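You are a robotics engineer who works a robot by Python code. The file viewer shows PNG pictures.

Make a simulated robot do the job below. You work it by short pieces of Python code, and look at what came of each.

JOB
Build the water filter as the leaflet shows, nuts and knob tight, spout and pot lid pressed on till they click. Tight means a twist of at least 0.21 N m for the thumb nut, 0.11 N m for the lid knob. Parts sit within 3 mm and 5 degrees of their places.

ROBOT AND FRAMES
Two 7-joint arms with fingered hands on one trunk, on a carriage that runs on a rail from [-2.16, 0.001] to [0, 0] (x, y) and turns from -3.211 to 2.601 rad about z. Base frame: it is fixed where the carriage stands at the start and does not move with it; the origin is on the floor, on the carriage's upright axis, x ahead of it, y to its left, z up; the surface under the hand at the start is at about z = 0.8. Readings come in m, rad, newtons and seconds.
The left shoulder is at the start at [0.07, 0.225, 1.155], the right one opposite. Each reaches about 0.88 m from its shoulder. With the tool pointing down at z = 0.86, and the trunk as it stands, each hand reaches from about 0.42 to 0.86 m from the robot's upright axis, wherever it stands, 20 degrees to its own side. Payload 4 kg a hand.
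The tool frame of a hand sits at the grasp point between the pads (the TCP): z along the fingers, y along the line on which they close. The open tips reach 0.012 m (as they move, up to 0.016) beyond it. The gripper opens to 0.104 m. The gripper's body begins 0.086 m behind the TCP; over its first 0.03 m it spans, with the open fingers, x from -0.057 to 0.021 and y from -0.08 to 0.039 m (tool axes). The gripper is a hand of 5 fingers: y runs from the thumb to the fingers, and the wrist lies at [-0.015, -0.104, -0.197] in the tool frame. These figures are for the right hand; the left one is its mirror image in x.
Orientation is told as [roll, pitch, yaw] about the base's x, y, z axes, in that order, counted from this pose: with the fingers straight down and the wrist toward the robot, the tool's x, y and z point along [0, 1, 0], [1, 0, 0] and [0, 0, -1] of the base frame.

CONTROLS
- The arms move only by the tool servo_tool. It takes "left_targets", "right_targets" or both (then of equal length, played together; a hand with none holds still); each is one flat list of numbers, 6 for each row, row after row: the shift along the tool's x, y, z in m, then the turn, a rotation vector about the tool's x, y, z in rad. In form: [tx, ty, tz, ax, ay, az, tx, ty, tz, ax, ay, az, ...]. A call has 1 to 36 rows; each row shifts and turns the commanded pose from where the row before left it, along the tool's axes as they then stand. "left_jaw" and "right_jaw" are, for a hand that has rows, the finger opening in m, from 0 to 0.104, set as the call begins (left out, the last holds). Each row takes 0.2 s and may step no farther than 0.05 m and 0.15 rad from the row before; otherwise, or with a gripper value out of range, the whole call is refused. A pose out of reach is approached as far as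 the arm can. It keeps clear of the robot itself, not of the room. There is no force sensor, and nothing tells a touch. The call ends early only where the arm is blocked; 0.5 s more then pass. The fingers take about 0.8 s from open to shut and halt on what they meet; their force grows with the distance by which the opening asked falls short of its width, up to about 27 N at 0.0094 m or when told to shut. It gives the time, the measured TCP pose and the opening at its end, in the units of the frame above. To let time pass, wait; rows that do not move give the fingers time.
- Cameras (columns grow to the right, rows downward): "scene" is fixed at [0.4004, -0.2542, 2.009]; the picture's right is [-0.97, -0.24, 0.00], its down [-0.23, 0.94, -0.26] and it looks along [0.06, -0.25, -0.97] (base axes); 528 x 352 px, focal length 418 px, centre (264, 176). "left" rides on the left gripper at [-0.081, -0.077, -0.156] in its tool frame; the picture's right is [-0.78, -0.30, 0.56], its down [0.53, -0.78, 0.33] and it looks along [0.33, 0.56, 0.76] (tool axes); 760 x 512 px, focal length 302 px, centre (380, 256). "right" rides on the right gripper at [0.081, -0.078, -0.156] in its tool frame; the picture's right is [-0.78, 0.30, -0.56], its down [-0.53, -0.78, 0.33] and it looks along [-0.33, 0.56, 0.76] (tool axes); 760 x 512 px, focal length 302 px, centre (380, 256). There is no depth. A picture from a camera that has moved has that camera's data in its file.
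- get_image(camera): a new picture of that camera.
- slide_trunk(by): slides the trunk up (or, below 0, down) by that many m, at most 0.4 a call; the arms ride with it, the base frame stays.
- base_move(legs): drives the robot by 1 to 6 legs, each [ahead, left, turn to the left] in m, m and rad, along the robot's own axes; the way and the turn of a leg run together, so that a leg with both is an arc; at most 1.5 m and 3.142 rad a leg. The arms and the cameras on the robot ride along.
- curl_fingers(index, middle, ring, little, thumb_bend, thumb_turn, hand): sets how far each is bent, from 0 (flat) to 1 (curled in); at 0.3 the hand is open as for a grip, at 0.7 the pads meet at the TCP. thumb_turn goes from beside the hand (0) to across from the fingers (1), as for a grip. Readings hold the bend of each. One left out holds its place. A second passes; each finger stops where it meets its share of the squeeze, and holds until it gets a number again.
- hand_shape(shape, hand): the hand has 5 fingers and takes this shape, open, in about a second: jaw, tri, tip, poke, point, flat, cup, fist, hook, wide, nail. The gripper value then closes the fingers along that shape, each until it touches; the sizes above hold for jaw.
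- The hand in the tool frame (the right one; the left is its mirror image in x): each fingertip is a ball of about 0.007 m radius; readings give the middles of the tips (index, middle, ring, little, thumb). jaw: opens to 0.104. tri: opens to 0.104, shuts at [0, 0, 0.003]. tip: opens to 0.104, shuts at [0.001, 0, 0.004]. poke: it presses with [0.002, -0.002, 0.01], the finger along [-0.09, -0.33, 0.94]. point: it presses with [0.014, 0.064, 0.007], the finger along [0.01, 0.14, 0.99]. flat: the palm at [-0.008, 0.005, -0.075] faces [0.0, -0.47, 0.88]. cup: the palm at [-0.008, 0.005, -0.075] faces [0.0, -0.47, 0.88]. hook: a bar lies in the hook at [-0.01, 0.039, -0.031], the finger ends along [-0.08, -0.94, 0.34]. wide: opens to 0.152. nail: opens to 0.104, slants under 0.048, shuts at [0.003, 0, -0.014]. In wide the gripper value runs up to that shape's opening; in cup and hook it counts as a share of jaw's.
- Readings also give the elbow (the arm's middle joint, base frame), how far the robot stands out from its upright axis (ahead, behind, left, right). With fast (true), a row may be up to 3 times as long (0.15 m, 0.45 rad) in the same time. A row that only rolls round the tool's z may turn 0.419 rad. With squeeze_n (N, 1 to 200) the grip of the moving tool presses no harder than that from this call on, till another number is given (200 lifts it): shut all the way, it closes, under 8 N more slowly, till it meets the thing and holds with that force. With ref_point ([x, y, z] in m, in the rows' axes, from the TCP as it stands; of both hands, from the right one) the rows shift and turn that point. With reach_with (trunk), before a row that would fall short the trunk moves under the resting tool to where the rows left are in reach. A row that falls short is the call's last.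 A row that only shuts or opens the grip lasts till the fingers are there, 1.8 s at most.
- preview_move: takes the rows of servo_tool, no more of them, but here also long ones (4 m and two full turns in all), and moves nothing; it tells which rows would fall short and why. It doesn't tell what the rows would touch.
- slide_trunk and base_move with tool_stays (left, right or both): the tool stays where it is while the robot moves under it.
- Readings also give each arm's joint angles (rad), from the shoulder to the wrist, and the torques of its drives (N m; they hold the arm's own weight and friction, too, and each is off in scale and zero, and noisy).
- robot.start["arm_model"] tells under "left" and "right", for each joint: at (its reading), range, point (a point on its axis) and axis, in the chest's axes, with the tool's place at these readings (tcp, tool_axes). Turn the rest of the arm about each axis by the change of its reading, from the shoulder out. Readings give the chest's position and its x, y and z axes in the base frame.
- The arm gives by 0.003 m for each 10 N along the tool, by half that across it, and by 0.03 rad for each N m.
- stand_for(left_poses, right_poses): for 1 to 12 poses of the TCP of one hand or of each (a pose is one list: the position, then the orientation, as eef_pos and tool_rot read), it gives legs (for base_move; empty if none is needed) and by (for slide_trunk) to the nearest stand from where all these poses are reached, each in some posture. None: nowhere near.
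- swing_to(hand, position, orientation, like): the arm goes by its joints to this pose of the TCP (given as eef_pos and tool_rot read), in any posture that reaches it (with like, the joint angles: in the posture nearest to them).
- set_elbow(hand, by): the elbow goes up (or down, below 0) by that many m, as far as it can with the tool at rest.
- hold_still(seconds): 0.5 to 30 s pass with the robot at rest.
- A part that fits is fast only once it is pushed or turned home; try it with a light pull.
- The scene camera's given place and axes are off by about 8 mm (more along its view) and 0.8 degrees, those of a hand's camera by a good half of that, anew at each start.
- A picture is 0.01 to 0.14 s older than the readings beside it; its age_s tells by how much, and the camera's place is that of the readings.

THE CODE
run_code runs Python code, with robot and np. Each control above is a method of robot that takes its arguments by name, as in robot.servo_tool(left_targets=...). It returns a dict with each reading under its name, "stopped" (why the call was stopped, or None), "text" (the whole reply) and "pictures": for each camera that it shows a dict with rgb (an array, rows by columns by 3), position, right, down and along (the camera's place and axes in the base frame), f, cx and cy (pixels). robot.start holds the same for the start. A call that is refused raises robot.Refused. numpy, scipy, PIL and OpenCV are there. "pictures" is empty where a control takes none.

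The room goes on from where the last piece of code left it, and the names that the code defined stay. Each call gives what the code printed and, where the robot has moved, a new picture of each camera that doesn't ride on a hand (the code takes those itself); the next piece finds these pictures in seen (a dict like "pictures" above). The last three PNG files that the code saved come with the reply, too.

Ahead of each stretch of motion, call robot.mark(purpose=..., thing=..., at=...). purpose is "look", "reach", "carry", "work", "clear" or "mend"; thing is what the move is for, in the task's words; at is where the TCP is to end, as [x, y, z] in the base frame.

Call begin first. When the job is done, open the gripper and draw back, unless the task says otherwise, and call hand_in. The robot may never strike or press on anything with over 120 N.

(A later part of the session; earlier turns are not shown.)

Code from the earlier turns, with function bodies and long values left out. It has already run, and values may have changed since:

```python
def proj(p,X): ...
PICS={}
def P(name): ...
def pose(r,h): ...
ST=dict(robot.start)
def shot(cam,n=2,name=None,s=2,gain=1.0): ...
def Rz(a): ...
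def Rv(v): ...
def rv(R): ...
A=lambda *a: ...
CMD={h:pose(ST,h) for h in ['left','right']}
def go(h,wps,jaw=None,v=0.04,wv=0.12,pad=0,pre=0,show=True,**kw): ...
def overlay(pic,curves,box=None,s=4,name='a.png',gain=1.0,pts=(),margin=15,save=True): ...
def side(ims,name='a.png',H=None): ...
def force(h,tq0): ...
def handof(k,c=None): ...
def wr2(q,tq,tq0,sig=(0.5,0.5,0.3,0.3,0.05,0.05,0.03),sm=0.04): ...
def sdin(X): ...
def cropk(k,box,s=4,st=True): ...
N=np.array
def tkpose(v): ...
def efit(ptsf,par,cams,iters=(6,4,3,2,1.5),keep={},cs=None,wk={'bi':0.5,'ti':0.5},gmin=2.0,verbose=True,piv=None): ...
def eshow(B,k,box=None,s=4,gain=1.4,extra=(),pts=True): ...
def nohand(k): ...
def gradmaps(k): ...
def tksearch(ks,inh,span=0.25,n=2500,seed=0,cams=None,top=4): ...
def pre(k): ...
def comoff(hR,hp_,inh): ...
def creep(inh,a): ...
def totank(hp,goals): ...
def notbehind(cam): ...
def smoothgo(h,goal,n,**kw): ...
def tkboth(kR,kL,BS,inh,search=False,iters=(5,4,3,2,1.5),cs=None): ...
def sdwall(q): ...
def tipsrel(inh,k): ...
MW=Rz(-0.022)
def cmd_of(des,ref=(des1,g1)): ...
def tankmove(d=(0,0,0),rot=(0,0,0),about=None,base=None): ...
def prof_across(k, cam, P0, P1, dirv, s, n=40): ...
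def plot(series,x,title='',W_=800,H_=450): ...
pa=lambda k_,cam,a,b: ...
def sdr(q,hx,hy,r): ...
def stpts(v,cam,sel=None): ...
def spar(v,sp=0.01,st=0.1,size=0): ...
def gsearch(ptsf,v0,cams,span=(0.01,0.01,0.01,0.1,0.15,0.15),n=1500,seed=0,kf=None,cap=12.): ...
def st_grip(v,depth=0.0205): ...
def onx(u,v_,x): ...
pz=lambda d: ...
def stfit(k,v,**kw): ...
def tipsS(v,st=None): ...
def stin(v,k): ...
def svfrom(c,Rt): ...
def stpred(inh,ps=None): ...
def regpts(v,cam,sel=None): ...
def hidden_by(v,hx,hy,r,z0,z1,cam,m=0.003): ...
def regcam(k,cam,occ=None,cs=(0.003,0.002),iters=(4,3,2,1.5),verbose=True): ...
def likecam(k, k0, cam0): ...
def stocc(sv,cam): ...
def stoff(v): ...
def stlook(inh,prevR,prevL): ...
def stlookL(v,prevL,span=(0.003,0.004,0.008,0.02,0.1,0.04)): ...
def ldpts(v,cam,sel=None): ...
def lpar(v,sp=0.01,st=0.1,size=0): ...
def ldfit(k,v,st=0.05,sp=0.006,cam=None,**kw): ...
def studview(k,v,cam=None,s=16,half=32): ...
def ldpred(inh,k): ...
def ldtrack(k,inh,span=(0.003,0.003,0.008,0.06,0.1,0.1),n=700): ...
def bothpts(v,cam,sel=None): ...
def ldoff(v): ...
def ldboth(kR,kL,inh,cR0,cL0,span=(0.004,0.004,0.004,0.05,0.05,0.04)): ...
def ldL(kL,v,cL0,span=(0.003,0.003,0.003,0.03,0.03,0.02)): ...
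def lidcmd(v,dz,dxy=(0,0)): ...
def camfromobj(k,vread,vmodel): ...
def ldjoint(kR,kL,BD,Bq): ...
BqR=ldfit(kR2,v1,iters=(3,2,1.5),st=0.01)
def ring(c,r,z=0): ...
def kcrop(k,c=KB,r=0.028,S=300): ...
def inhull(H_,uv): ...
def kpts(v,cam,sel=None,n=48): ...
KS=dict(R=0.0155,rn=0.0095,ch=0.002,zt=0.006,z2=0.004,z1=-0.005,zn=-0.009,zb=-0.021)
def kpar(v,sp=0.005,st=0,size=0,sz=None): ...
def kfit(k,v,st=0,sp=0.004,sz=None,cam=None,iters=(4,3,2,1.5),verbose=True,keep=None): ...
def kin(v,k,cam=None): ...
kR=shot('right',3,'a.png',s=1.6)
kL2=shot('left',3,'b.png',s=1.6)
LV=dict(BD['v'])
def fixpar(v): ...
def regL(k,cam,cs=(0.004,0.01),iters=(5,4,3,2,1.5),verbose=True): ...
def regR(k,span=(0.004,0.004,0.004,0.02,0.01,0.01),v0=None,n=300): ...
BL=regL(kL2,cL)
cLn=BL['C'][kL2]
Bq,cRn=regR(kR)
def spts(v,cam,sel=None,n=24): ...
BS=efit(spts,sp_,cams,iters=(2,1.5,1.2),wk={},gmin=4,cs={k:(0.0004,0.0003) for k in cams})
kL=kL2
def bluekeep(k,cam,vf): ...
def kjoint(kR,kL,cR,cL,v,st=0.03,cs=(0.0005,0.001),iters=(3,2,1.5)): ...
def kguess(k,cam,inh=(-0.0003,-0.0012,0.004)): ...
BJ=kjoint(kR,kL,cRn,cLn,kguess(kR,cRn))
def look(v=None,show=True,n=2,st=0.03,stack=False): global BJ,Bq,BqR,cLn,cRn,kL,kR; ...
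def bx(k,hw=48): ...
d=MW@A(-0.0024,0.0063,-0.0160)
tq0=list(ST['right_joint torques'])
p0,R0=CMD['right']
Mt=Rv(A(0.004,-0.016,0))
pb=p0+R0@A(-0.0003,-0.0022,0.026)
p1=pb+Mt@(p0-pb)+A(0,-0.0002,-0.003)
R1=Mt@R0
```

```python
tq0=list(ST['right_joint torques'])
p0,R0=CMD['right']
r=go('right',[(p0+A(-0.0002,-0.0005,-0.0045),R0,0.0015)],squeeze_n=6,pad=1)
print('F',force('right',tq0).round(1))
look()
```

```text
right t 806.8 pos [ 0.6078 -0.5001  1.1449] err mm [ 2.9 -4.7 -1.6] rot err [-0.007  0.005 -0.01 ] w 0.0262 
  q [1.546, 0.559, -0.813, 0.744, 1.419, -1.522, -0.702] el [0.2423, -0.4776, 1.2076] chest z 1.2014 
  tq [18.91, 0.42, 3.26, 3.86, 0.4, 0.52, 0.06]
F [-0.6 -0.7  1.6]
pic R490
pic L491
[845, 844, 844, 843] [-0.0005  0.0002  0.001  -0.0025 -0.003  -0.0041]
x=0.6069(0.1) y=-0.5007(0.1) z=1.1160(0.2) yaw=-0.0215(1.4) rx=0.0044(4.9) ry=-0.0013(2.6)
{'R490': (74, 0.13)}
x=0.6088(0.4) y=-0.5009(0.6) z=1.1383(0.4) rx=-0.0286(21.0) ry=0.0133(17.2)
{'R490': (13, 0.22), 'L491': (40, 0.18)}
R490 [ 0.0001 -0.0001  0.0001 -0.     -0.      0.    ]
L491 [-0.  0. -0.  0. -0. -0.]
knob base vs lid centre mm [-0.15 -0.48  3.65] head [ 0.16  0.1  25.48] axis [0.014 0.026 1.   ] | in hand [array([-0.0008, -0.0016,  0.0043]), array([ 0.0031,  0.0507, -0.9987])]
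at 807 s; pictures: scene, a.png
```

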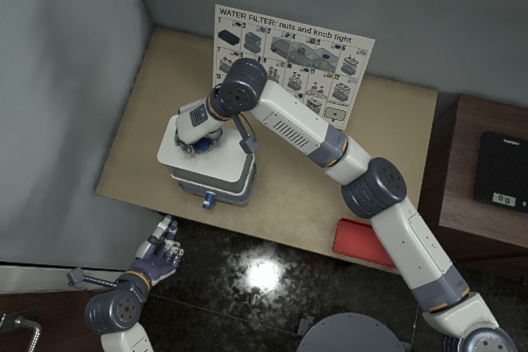

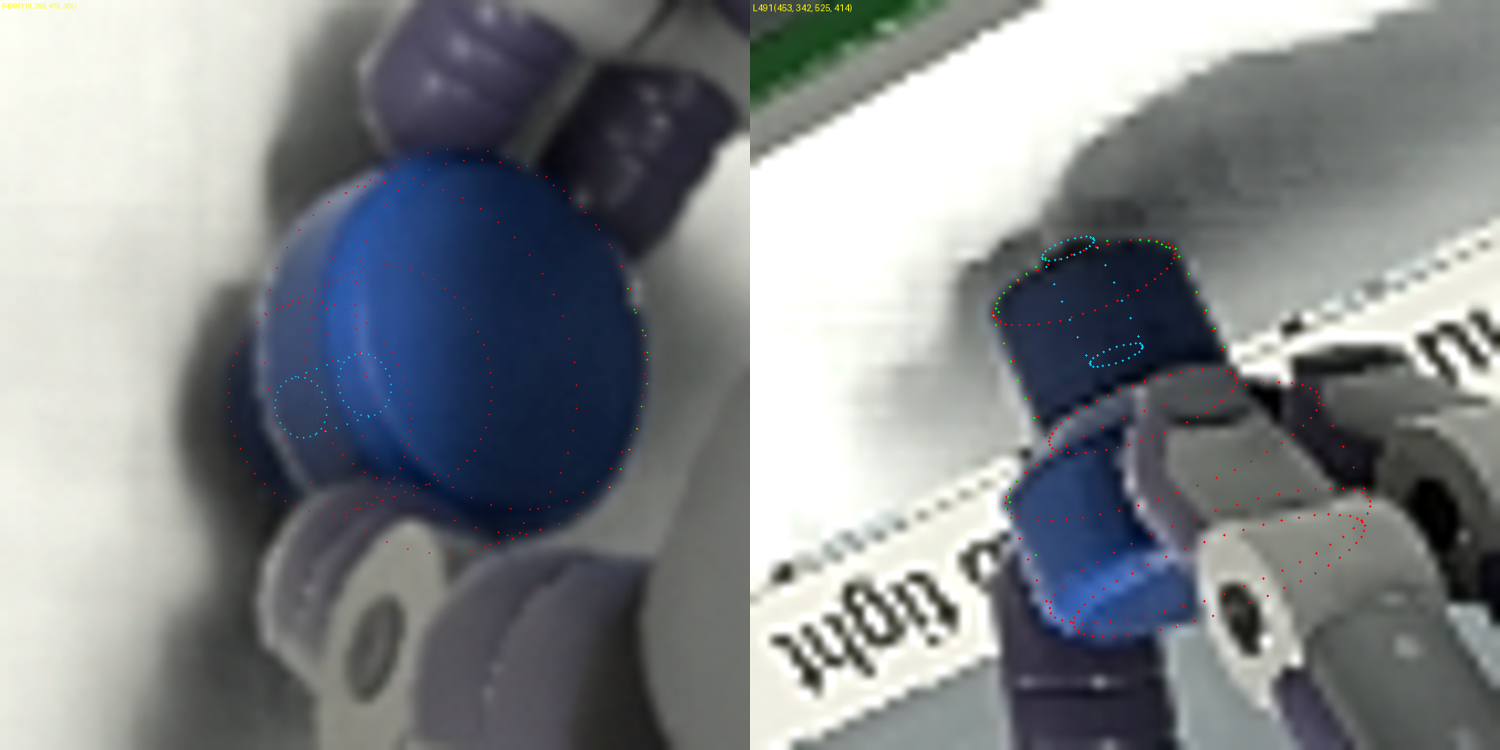

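```python
robot.mark(purpose='work',thing='lid knob',at=[0.608,-0.5005,1.143])
INK=A(-0.0005,-0.0015,0.0043)
def cyaw(): 
    R=CMD['right'][1]; return float(np.arctan2(-R[0,0],R[1,0]))
def turnwps(dy,dp=(0,0,0),step=0.147,start=None):
    p0,R0=start or CMD['right']; ax=p0+R0@INK; n=int(np.ceil(abs(dy)/step)); out=[]
    for i in range(1,n+1):
        Mz=Rz(dy*i/n); out.append((ax+N(dp)*i/n+Mz@(p0-ax),Mz@R0,0.05,0.15))
    return out
def lidnow(k=None,verbose=True):
    k=k or kL; kf_={k:(lambda X,uv,K,a=nohand(k): (a(X,uv,K)|(K=='fb')))}
    B=efit(ldpts,lpar(LV,sp=0.003,st=0.02),{k:cLn},keep=kf_,gmin=4,wk={},iters=(3,2,1.5),verbose=False); v=B['v']
    d=N([v[n]-LV[n] for n in ('x','y','z','yaw','rx','ry')])
    if verbose: print('lid moved mm/mrad',(d*1e3).round(1))
    return v
def look2(show=True,n=2):
    # hand and knob against the lid, right camera; lid against its seat, left camera
    global kR,kL,Bq,cRn,cLn,BJ,LN
    kR=shot('right',n); kL=shot('left',n); cLn=dict(cLn); cLn['rgb']=PICS[kL]['rgb']; LN=lidnow()
    v1=gsearch(ldpts,Bq['v'],{kR:P(kR)},span=(0.004,0.004,0.004,0.02,0.01,0.01),n=200); Bq=ldfit(kR,v1,iters=(3,2,1.5),st=0.006,verbose=False); cRn=camfromobj(kR,Bq['v'],LN)
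    p,R=handof(kR,cRn); g_=p+R@INK; print('yaw %.2f'%cyaw(),'grip centre vs lid centre',((g_-tkpose(LN)[0])*1e3).round(1),'vs seat',((g_-tkpose(LV)[0])*1e3).round(1),'lid in readings',np.round([Bq['v'][n] for n in 'xyz'],4))
    v=dict(x=LN['x'],y=LN['y'],z=BJ['v']['z'],yaw=0,rx=LN['rx'],ry=LN['ry'],**KS)
    for it in ((2.5,2),(1.5,1.2)):
        par=kpar(v,sp=0.0004,st=0,sz=0.002); BL_=efit(kpts,par,{kL:cLn},keep={kL:bluekeep(kL,cLn,v)},iters=it,wk={},gmin=3,verbose=False); v=dict(v,z=BL_['v']['z'])
    BJ=dict(BL_); print('knob gap mm %.2f'%((BL_['v']['z']+KS['zb']-LN['z'])*1e3),'xy',np.round([(BL_['v'][n]-LN[n])*1e3 for n in 'xy'],1),'n',BL_['obs'][kL]['m'].sum())
    if show:
        c=tkpose(BL_['v'])[0]; i1=overlay(cRn,[kpts(BL_['v'],cRn)[0]],box=(330,265,430,365),s=7,save=False,gain=1.3)
        side([i1,eshow(BL_,kL,s=10,box=(450,335,530,415)),cropk(kL,(340,180,600,420),s=3,st=False)],'a.png',H=600)
look2(False)
tqa=list(ST['right_joint torques'])
r=go('right',turnwps(-0.73),squeeze_n=6); print(wr2(ST['right_joint angles'],ST['right_joint torques'],tqa))
look2()
```

```text
pic R492
pic L493
lid moved mm/mrad [-1.5 -1.3 -0.4  9.6 -1.2 -1.7]
[845, 845, 845, 845] [-0.0003 -0.0001 -0.0004  0.0036  0.0038  0.0077]
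yaw 0.55 grip centre vs lid centre [-0.2  0.6 25.4] vs seat [-1.7 -0.6 25. ] lid in readings [ 0.6069 -0.5007  1.116 ]
knob gap mm 3.67 xy [ 0.7 -0.3] n 40
right t 808.3 pos [ 0.6079 -0.501   1.1449] err mm [ 2.5 -4.7 -1.6] rot err [-0.003 -0.001 -0.013] w 0.0268 
  q [1.506, 0.677, -0.951, 1.164, 1.072, -1.417, 0.258] el [0.2123, -0.506, 1.1882] chest z 1.1956 
  tq [17.13, 1.58, 4.58, 2.82, 0.02, 0.67, -0.05]
(array([ 0.99, -2.09, -0.2 ,  0.03, -0.01,  0.1 ]), array([0.45, 0.28, 0.58, 0.04, 0.04, 0.04]))
pic R494
pic L495
lid moved mm/mrad [-1.8 -2.2 -1.1 -5.3  1.2 -0.3]
[791, 790, 789, 788] [ 0.0008  0.0009  0.0011 -0.0034 -0.0075 -0.0034]
yaw -0.18 grip centre vs lid centre [ 0.3  1.  24.8] vs seat [-1.5 -1.1 23.7] lid in readings [ 0.6075 -0.5003  1.1156]
knob gap mm 3.86 xy [ 0.6 -0.2] n 59
at 808 s; pictures: scene, a.png
```

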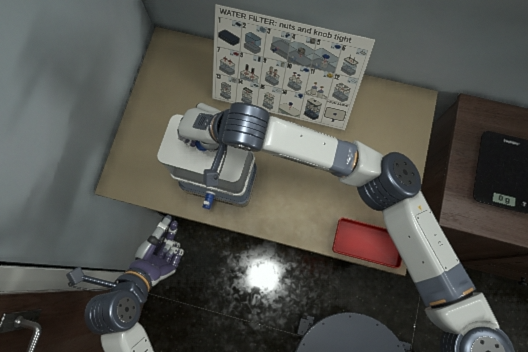

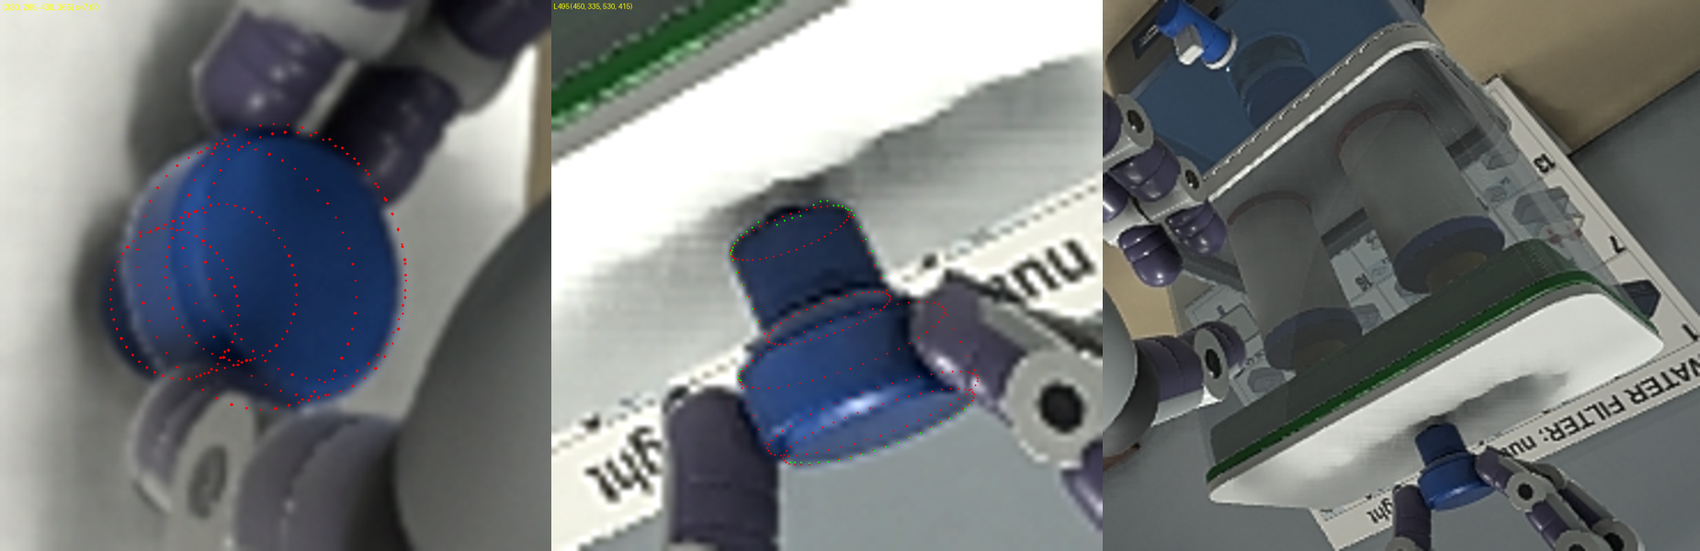

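```python
def lidnow(k=None,verbose=True):
    global cLn,BLL
    k=k or kL; kf_={k:(lambda X,uv,K,a=nohand(k): (a(X,uv,K)|(K=='fb'))&(K!='bo'))}
    c0=dict(cLn); c0['rgb']=PICS[k]['rgb']
    B=efit(bothpts,lpar(LV,sp=0.002,st=0.02),{k:c0},keep=kf_,cs={k:(0.002,0.002)},gmin=4,wk={'ri':0.5},iters=(4,3,2,1.5),piv=N([0.6087,-0.502,1.1]),verbose=False); v=B['v']
    dc=N(B['C'][k]['position'])-N(c0['position']); cLn=B['C'][k]; BLL=B
    d=N([v[n]-LV[n] for n in ('x','y','z','yaw','rx','ry')])
    if verbose: print('lid moved mm/mrad',(d*1e3).round(1),'cam shift',(dc*1e3).round(1),'left z',PICS[k]['st']['left_eef_pos'])
    return v
for k in ('L485','L489','L491','L493','L495'): 
    v=lidnow(k)
eshow(BLL,kL,s=4).save('a.png')
```

```text
lid moved mm/mrad [-1.1 -0.7 -0.  -0.1 -3.  -0.7] cam shift [-0.2  0.6 -0. ] left z [0.6346, -0.3214, 1.1108]
lid moved mm/mrad [-1.1 -0.3  0.1  2.  -3.7 -1.7] cam shift [ 0.3  0.7 -0.2] left z [0.6348, -0.3209, 1.1107]
lid moved mm/mrad [-1.4 -0.1  0.2  8.7 -4.9 -1.7] cam shift [ 0.1  0.2 -0.2] left z [0.6354, -0.3201, 1.1102]
lid moved mm/mrad [-1.4 -0.   0.2  8.3 -5.7 -1.5] cam shift [ 0.1  0.2 -0.2] left z [0.6354, -0.3201, 1.1102]
lid moved mm/mrad [-1.3 -0.6  0.  -4.  -4.8 -1.1] cam shift [ 0.2  0.3 -0.1] left z [0.6354, -0.3207, 1.11]
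at 808 s; pictures: a.png
```

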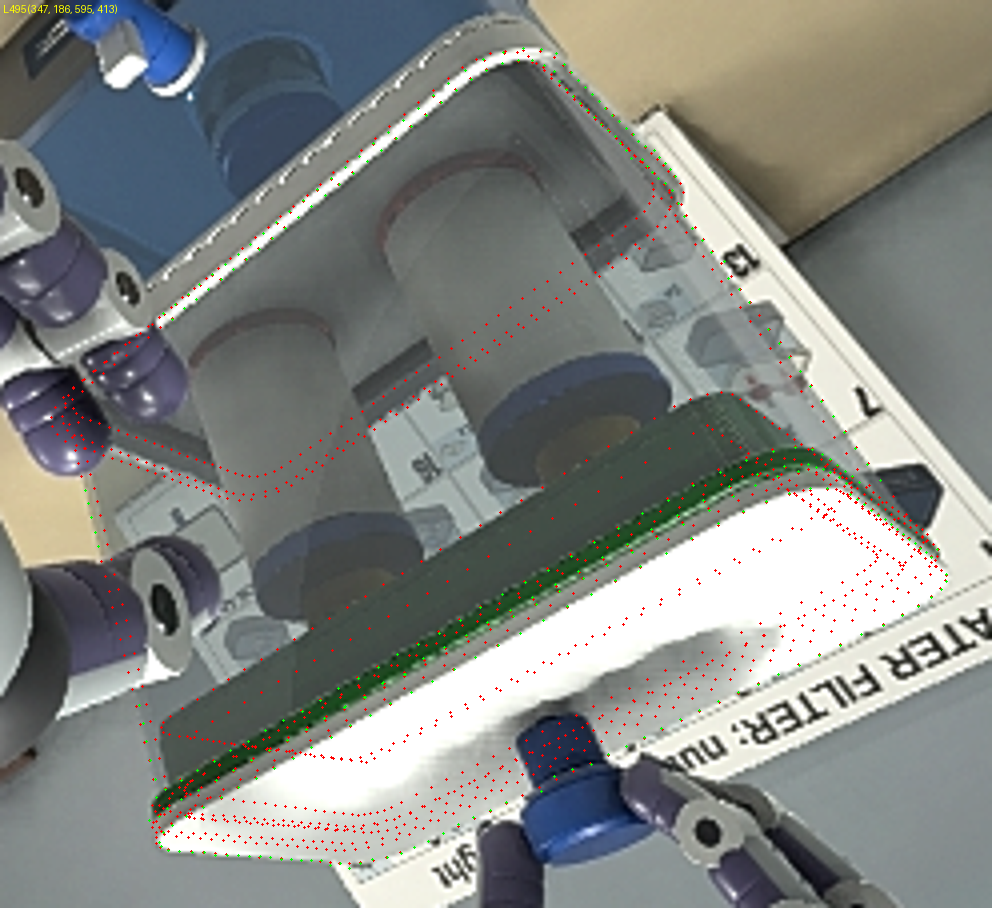

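```python
cL0=dict(BL['C']['L485'])
def lidnow(k=None,verbose=True):
    global cLn,BLL
    k=k or kL; kf_={k:(lambda X,uv,K,a=nohand(k): (a(X,uv,K)|(K=='fb'))&(K!='bo'))}
    c0=dict(cL0); c0['rgb']=PICS[k]['rgb']
    B=efit(bothpts,lpar(LV,sp=0.002,st=0.02),{k:c0},keep=kf_,cs={k:(0.0005,0.001)},gmin=4,wk={'ri':0.5},iters=(3,2,1.5,1.5),piv=N([0.6087,-0.502,1.1]),verbose=False); v=dict(B['v'])
    dc=N(B['C'][k]['position'])-N(c0['position']); cLn=B['C'][k]; BLL=B
    for n in LB: v[n]-=LB[n]
    d=N([v[n]-LV[n] for n in ('x','y','z','yaw','rx','ry')])
    if verbose: print('lid moved mm/mrad',(d*1e3).round(1),'cam shift',(dc*1e3).round(1))
    return v
LB={}; v=lidnow('L485'); LB={n:v[n]-LV[n] for n in ('x','y','z','yaw','rx','ry')}
for k in ('L487','L489','L491','L495'): v=lidnow(k)
tqa=list(ST['right_joint torques'])
r=go('right',turnwps(-0.73),squeeze_n=6); print(wr2(ST['right_joint angles'],ST['right_joint torques'],tqa))
look2()
```

```text
lid moved mm/mrad [-1.1 -0.9 -0.2 -0.  -2.  -0.5] cam shift [-0.2  0.2  0.1]
lid moved mm/mrad [-0.1  0.5  0.1  5.9  1.2 -2. ] cam shift [ 0.1  0.5 -0. ]
lid moved mm/mrad [ 0.  -0.  -0.1 -0.4  0.7 -0.1] cam shift [0.1 0.4 0. ]
lid moved mm/mrad [-0.4  0.2 -0.1  9.6  0.8 -1.3] cam shift [0.  0.4 0. ]
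lid moved mm/mrad [-0.5 -0.5 -0.6  1.2  3.4 -2.4] cam shift [0.2 0.1 0.1]
right t 809.7 pos [ 0.6098 -0.5022  1.1448] err mm [ 4.5 -4.9 -1.7] rot err [-0.004  0.001 -0.009] w 0.0268 
  q [1.555, 0.553, -1.049, 1.152, 0.702, -1.698, 0.979] el [0.2463, -0.4743, 1.2026] chest z 1.1958 
  tq [19.69, 0.97, 4.44, 1.95, -0.72, 0.2, 0.05]
(array([-2.11, -1.6 ,  2.8 , -0.04,  0.02, -0.26]), array([0.39, 0.35, 0.58, 0.04, 0.04, 0.04]))
pic R496
pic L497
lid moved mm/mrad [-0.6 -0.5 -0.5  1.6  1.5 -1.9] cam shift [ 0.3  0.3 -0.7]
[772, 772, 772, 771] [-0.0002 -0.0017 -0.0006  0.0016 -0.0028 -0.0027]
yaw -0.91 grip centre vs lid centre [ 0.   1.3 25.5] vs seat [-0.6  0.8 25. ] lid in readings [ 0.6073 -0.5024  1.1159]
knob gap mm 3.63 xy [0.2 0. ] n 53
at 810 s; pictures: scene, a.png
```

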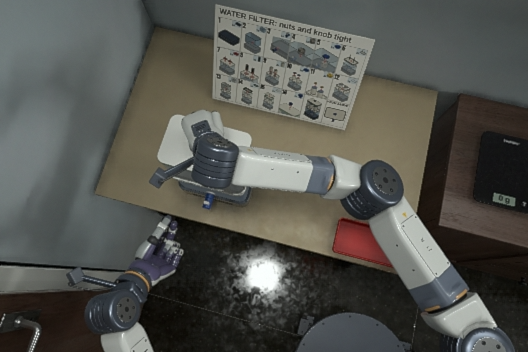

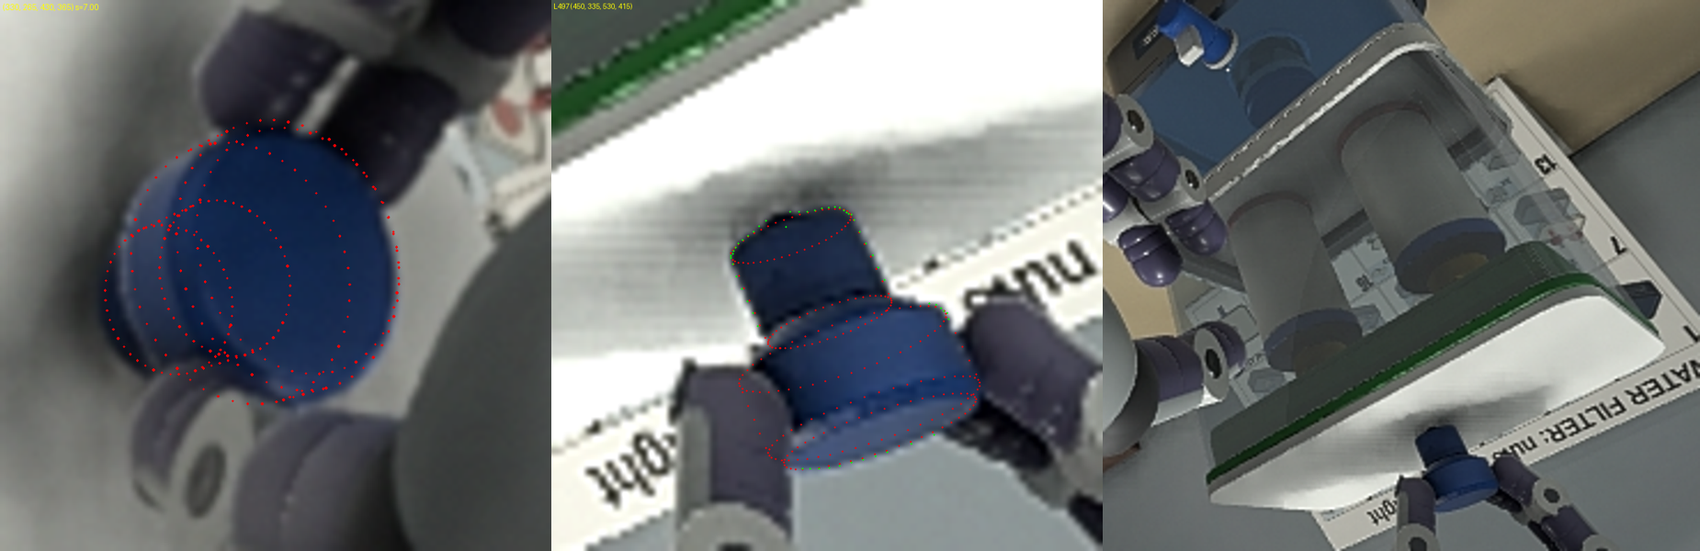

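```python
r=go('right',turnwps(-0.73,dp=(-0.0003,-0.0003,-0.0003)),squeeze_n=6)
look2()
print(ST["right joints allow a turn about the tool's z of"])
```

```text
right t 811.4 pos [ 0.6078 -0.5034  1.1451] err mm [ 3.6 -5.2 -1.1] rot err [-0.008 -0.002 -0.012] w 0.0254 
  q [1.665, 0.278, -1.136, 0.696, 0.524, -1.96, 1.464] el [0.3002, -0.4001, 1.2291] chest z 1.1893 
  tq [19.72, 1.84, 2.09, 2.49, -0.63, -0.71, -0.06]
pic R498
pic L499
lid moved mm/mrad [ 2.1  2.1  0.2 -4.2  2.5  4.2] cam shift [ 0.5  0.2 -1.2]
[966, 966, 966, 966] [-0.0007  0.0002 -0.0018 -0.0072 -0.0007  0.0004]
yaw -1.64 grip centre vs lid centre [-0.6 -0.1 25. ] vs seat [ 1.5  2.  25.2] lid in readings [ 0.6063 -0.5021  1.1148]
knob gap mm 2.88 xy [-0.  0.] n 20
[0.175, -2.443]
at 811 s; pictures: scene, a.png
```

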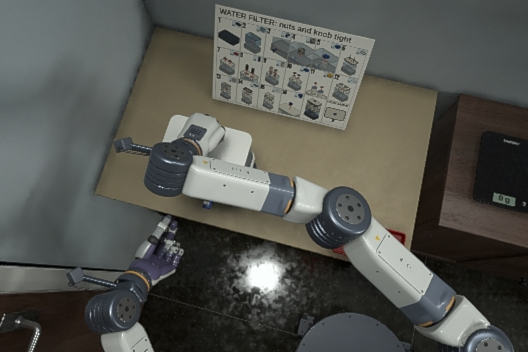

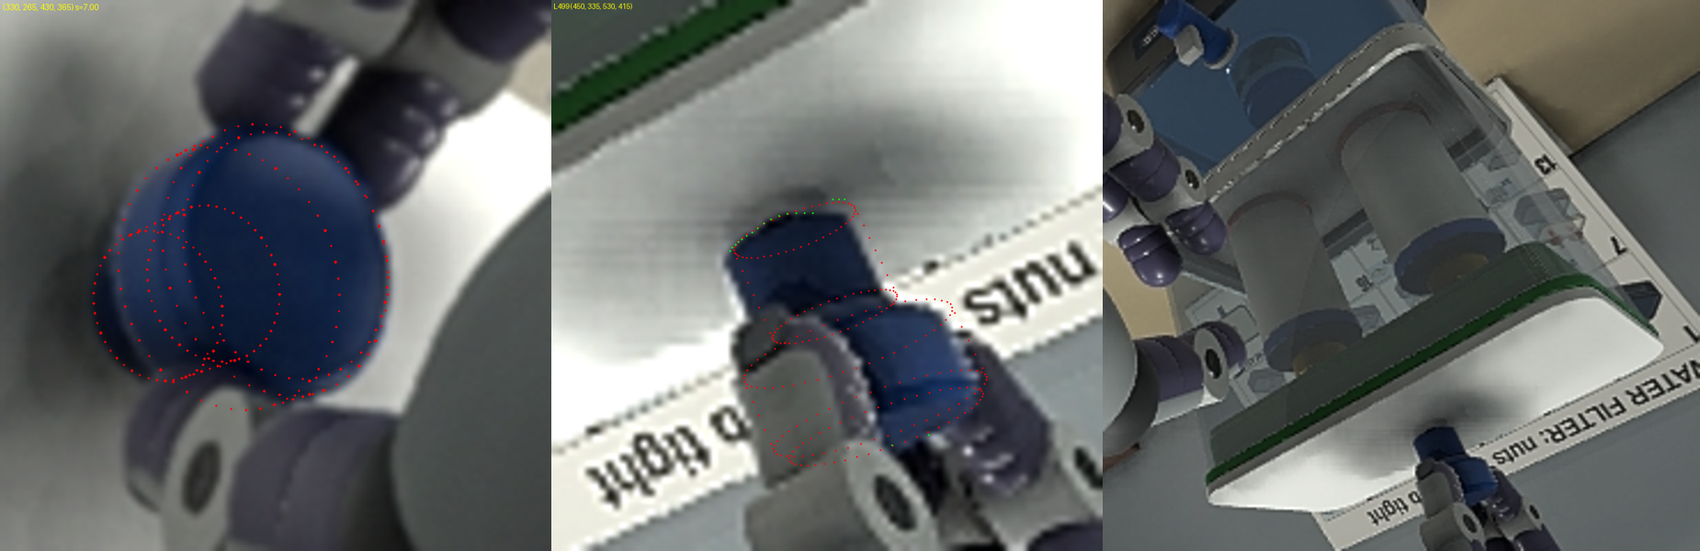

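```python
def look3(show=True,n=2):
    # open hand: knob and lid from the right camera, gap from the left one
    global kR,kL,Bq,cRn,BO
    kR=shot('right',n); kL=shot('left',n)
    v1=gsearch(ldpts,Bq['v'],{kR:P(kR)},span=(0.004,0.004,0.004,0.02,0.01,0.01),n=150); Bq=ldfit(kR,v1,iters=(3,2,1.5),st=0.006,verbose=False); cRn=camfromobj(kR,Bq['v'],LV)
    c0=dict(cL0); c0['rgb']=PICS[kL]['rgb']; BLr=regL(kL,c0,cs=(0.002,0.002),iters=(3,2,1.5),verbose=False); cL=BLr['C'][kL]
    v=dict(x=LV['x'],y=LV['y'],z=KZ[-1],yaw=0,rx=LV['rx'],ry=LV['ry'],**KS)
    for it in ((2.5,2),(1.5,1.2)):
        nh=nohand(kR); bR=bluekeep(kR,cRn,v)
        BO=efit(kpts,kpar(v,sp=0.002,st=0,sz=0.002),{kR:cRn,kL:cL},keep={kR:lambda X,uv,K:nh(X,uv,K)&bR(X,uv,K),kL:bluekeep(kL,cL,v)},iters=it,wk={},gmin=3,cs={kR:(0.0005,0.001),kL:(0.0002,0.0003)},verbose=False); v=BO['v']
    KZ.append(v['z']); c=tkpose(v)[0]; p,R=handof(kR,BO['C'][kR]); off=c-(p+R@INK)
    print('yaw %.2f'%cyaw(),'gap mm %.2f'%((v['z']+KS['zb']-LV['z'])*1e3),'knob vs lid',((c-tkpose(LV)[0])*1e3).round(1),'knob - grip centre',(off*1e3).round(1),'n',{k:int(BO['obs'][k]['m'].sum()) for k in BO['obs']},'lid rd',np.round([Bq['v'][n] for n in ('x','y','z','yaw')],4))
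    if show: side([eshow(BO,kR,s=6,box=(320,255,440,375)),eshow(BO,kL,s=10,box=(450,335,530,415)),cropk(kL,(340,180,600,420),s=3,st=False)],'a.png',H=600)
    return off
KZ=[1.1380]
r=go('right',turnwps(0.55-cyaw(),dp=(0.0003,0.0003,0)),jaw=0.046,pre=2,squeeze_n=6)
off=look3()
```

```text
right t 816.2 pos [ 0.6067 -0.4996  1.1449] err mm [ 1.8 -4.2 -1.3] rot err [-0.007 -0.001 -0.01 ] w 0.0452 
  q [1.564, 0.552, -0.805, 0.733, 1.41, -1.532, -0.7] el [0.2445, -0.4784, 1.2033] chest z 1.1896 
  tq [20.29, 1.25, 3.09, 4.65, 0.45, 0.81, 0.09]
pic R500
pic L501
[825, 825, 825, 825] [-0.0003  0.0013  0.0006  0.0005 -0.0023  0.0071]
yaw 0.55 gap mm 3.29 knob vs lid [-0.4  0.2 25.1] knob - grip centre [-1.5 -0.7  1.2] n {'R500': 40, 'L501': 47} lid rd [ 0.6057 -0.5011  1.1148 -0.0179]
at 816 s; pictures: scene, a.png
```

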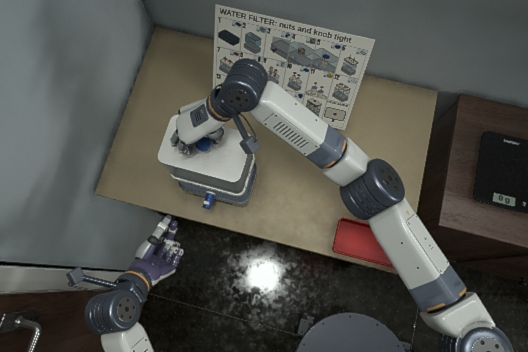

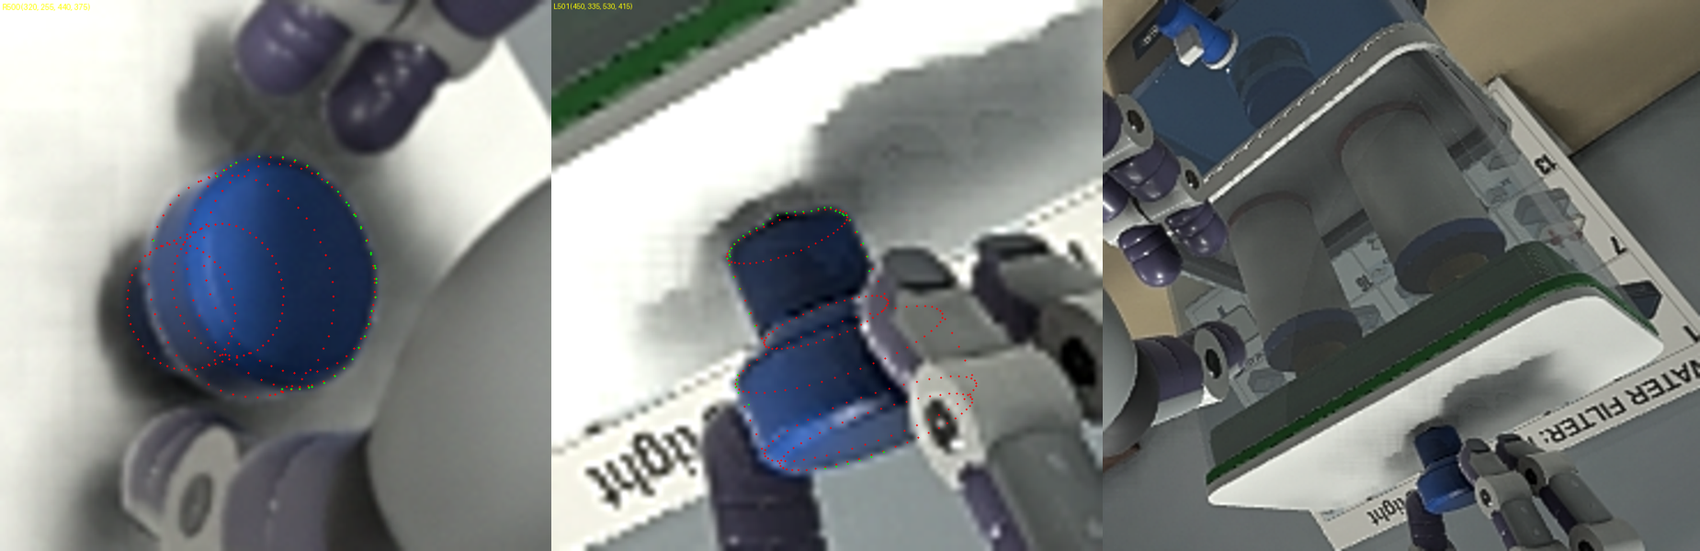

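```python
def axcmd(): 
    p,R=CMD['right']; return p+R@INK
AXE=axcmd()+A(-0.0005,-0.0004,-0.0003)   # commanded axis at the end of a stroke
def grip(off,g=0.7,sq=6,pad=4):
    p0,R0=CMD['right']; d=MW@off*A(g,g,0.5)
    return go('right',[(p0+d,R0)],jaw=0.0,squeeze_n=sq,pad=pad,show=False)
def cycle(off,y1=-1.6,dz=-0.00035,show=False):
    global AXE,AXS
    grip(off); AXS=axcmd(); w0=ST['right_gripper_width']; tqa=list(ST['right_joint torques'])
    AXE[2]=AXS[2]+dz
    r=go('right',turnwps(y1-cyaw(),dp=AXE-AXS),squeeze_n=6,show=False); assert not r['stopped']
    p,R=pose(ST,'right'); print('t',ST['time_s'],'w',w0,ST['right_gripper_width'],'err',((p-CMD['right'][0])*1e3).round(1),'rot',rv(R@CMD['right'][1].T).round(3),'q6',ST['right_joint angles'][5],'tq7',ST['right_joint torques'][6],'chest',ST['chest position'][2])
    kE=shot('left',1); ENDS.append(kE)
    r=go('right',turnwps(0.55-cyaw(),dp=(AXS-AXE)*A(1,1,0)),jaw=0.046,pre=2,squeeze_n=6,show=False); assert not r['stopped']
    return look3(show)
ENDS=[]
off=cycle(off)
if np.abs(off).max()<0.0025: off=cycle(off,show=True)
side([cropk(k,(340,180,600,420),s=3,st=False) for k in ENDS[-2:]],'b.png')
```

```text
t 821.0 w 0.0245 0.0253 err [ 2.1 -5.1 -3.1] rot [-0.004  0.002 -0.016] q6 -1.958 tq7 0.02 chest 1.1928
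pic L502
pic R503
pic L504
[819, 814, 812, 811] [ 0.0004 -0.001   0.0002 -0.0021 -0.0087 -0.0047]
yaw 0.55 gap mm 2.79 knob vs lid [ 0.1 -0.3 24.6] knob - grip centre [-0.5 -1.7 -0. ] n {'R503': 41, 'L504': 46} lid rd [ 0.606  -0.5028  1.1149 -0.0273]
t 830.7 w 0.0235 0.0254 err [ 3.9 -4.6 -2.2] rot [-0.006  0.004 -0.014] q6 -1.951 tq7 0.04 chest 1.1877
pic L505
pic R506
pic L507
[889, 883, 879, 873] [ 0.0002  0.0011 -0.0011  0.0094 -0.007  -0.0024]
yaw 0.55 gap mm 2.65 knob vs lid [-0.4 -0.1 24.5] knob - grip centre [0.1 0.  0.6] n {'R506': 44, 'L507': 48} lid rd [ 0.6061 -0.5016  1.1149 -0.0274]
at 835 s; pictures: scene, a.png, b.png
```

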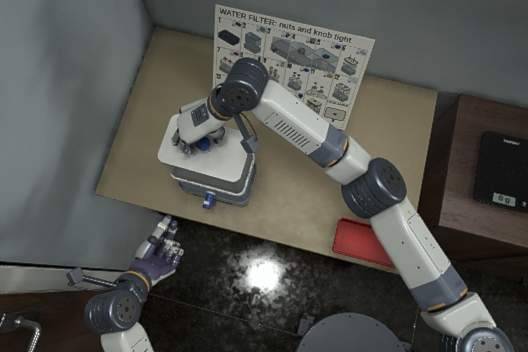

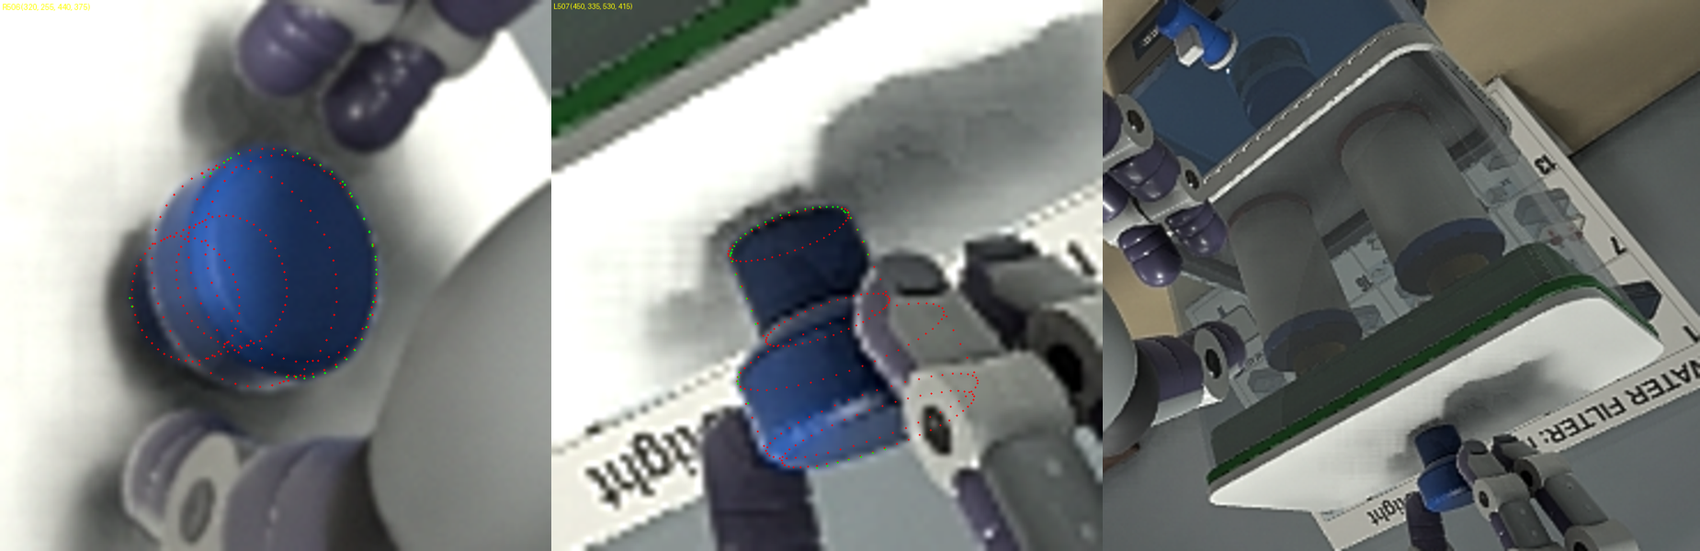

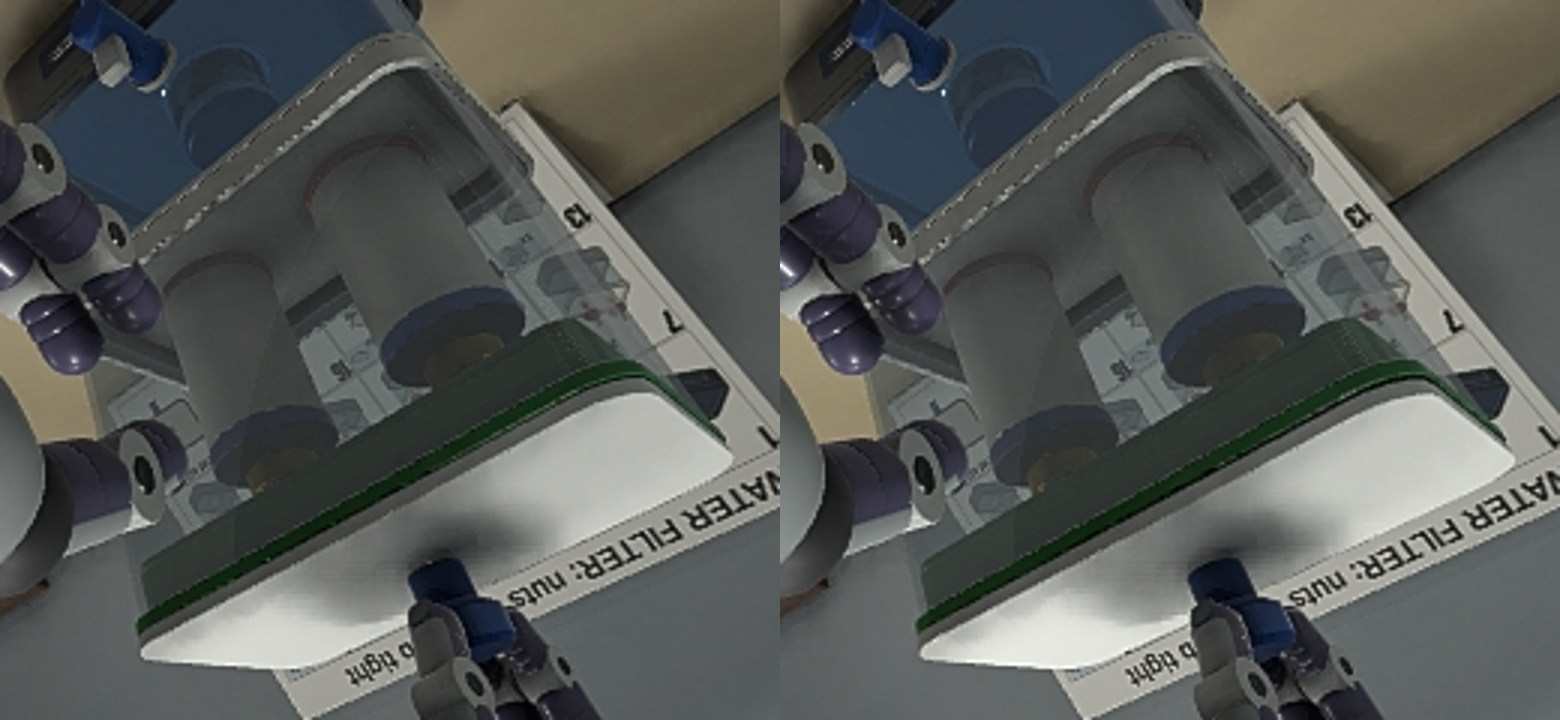

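```python
def cycle(off,y1=-1.6,dz=-0.0009,back=0.0005,show=False):
    global AXE,AXS
    grip(off); AXS=axcmd(); w0=ST['right_gripper_width']; tqa=list(ST['right_joint torques'])
    AXE[2]=AXS[2]+dz
    r=go('right',turnwps(y1-cyaw(),dp=AXE-AXS),squeeze_n=6,show=False); assert not r['stopped']
    p,R=pose(ST,'right'); print('t',ST['time_s'],'w',w0,ST['right_gripper_width'],'err',((p-CMD['right'][0])*1e3).round(1),'rot',rv(R@CMD['right'][1].T).round(3),'q6',ST['right_joint angles'][5],'tq7',ST['right_joint torques'][6],'chest',ST['chest position'][2])
    kE=shot('left',1); ENDS.append(kE)
    r=go('right',turnwps(0.55-cyaw(),dp=(AXS-AXE)*A(1,1,0)+A(0,0,back)),jaw=0.046,pre=2,squeeze_n=6,show=False); assert not r['stopped']
    return look3(show)
for i in range(3):
    off=cycle(off,show=i==2)
    if np.abs(off).max()>0.0025: break
side([cropk(k,(340,180,600,420),s=2.3,st=False) for k in ENDS[-3:]],'b.png')
```

```text
t 841.7 w 0.0247 0.0254 err [ 3.  -5.1 -1.6] rot [-0.009  0.001 -0.012] q6 -1.953 tq7 0.04 chest 1.1886
pic L508
pic R509
pic L510
[863, 863, 863, 853] [-0.0009 -0.0002  0.0011  0.0055  0.0015 -0.0103]
yaw 0.55 gap mm 2.25 knob vs lid [-0.7 -0.1 24.1] knob - grip centre [-0.8  0.6  0.2] n {'R509': 42, 'L510': 48} lid rd [ 0.6051 -0.5016  1.1161 -0.0285]
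t 851.8 w 0.0236 0.0241 err [ 4.  -4.9 -1.9] rot [-0.006 -0.001 -0.016] q6 -1.955 tq7 -0.01 chest 1.1902
pic L511
pic R512
pic L513
[839, 838, 838, 837] [ 0.0014 -0.0004 -0.0014  0.004   0.0039  0.0076]
yaw 0.55 gap mm 2.03 knob vs lid [-0.6  0.2 23.9] knob - grip centre [0.2 0.  1.7] n {'R512': 36, 'L513': 46} lid rd [ 0.6064 -0.5019  1.1156 -0.0274]
t 862.0 w 0.0243 0.0229 err [ 2.2 -5.7 -2.8] rot [-0.005 -0.002 -0.01 ] q6 -1.951 tq7 -0.1 chest 1.1899
pic L514
pic R515
pic L516
[827, 825, 825, 823] [-0.0021 -0.0013 -0.0005  0.0082 -0.0076 -0.0064]
yaw 0.55 gap mm 1.64 knob vs lid [-0.8 -0.1 23.5] knob - grip centre [-0.3 -0.7  1.8] n {'R515': 37, 'L516': 42} lid rd [ 0.6042 -0.5031  1.116  -0.0249]
at 867 s; pictures: scene, a.png, b.png
```

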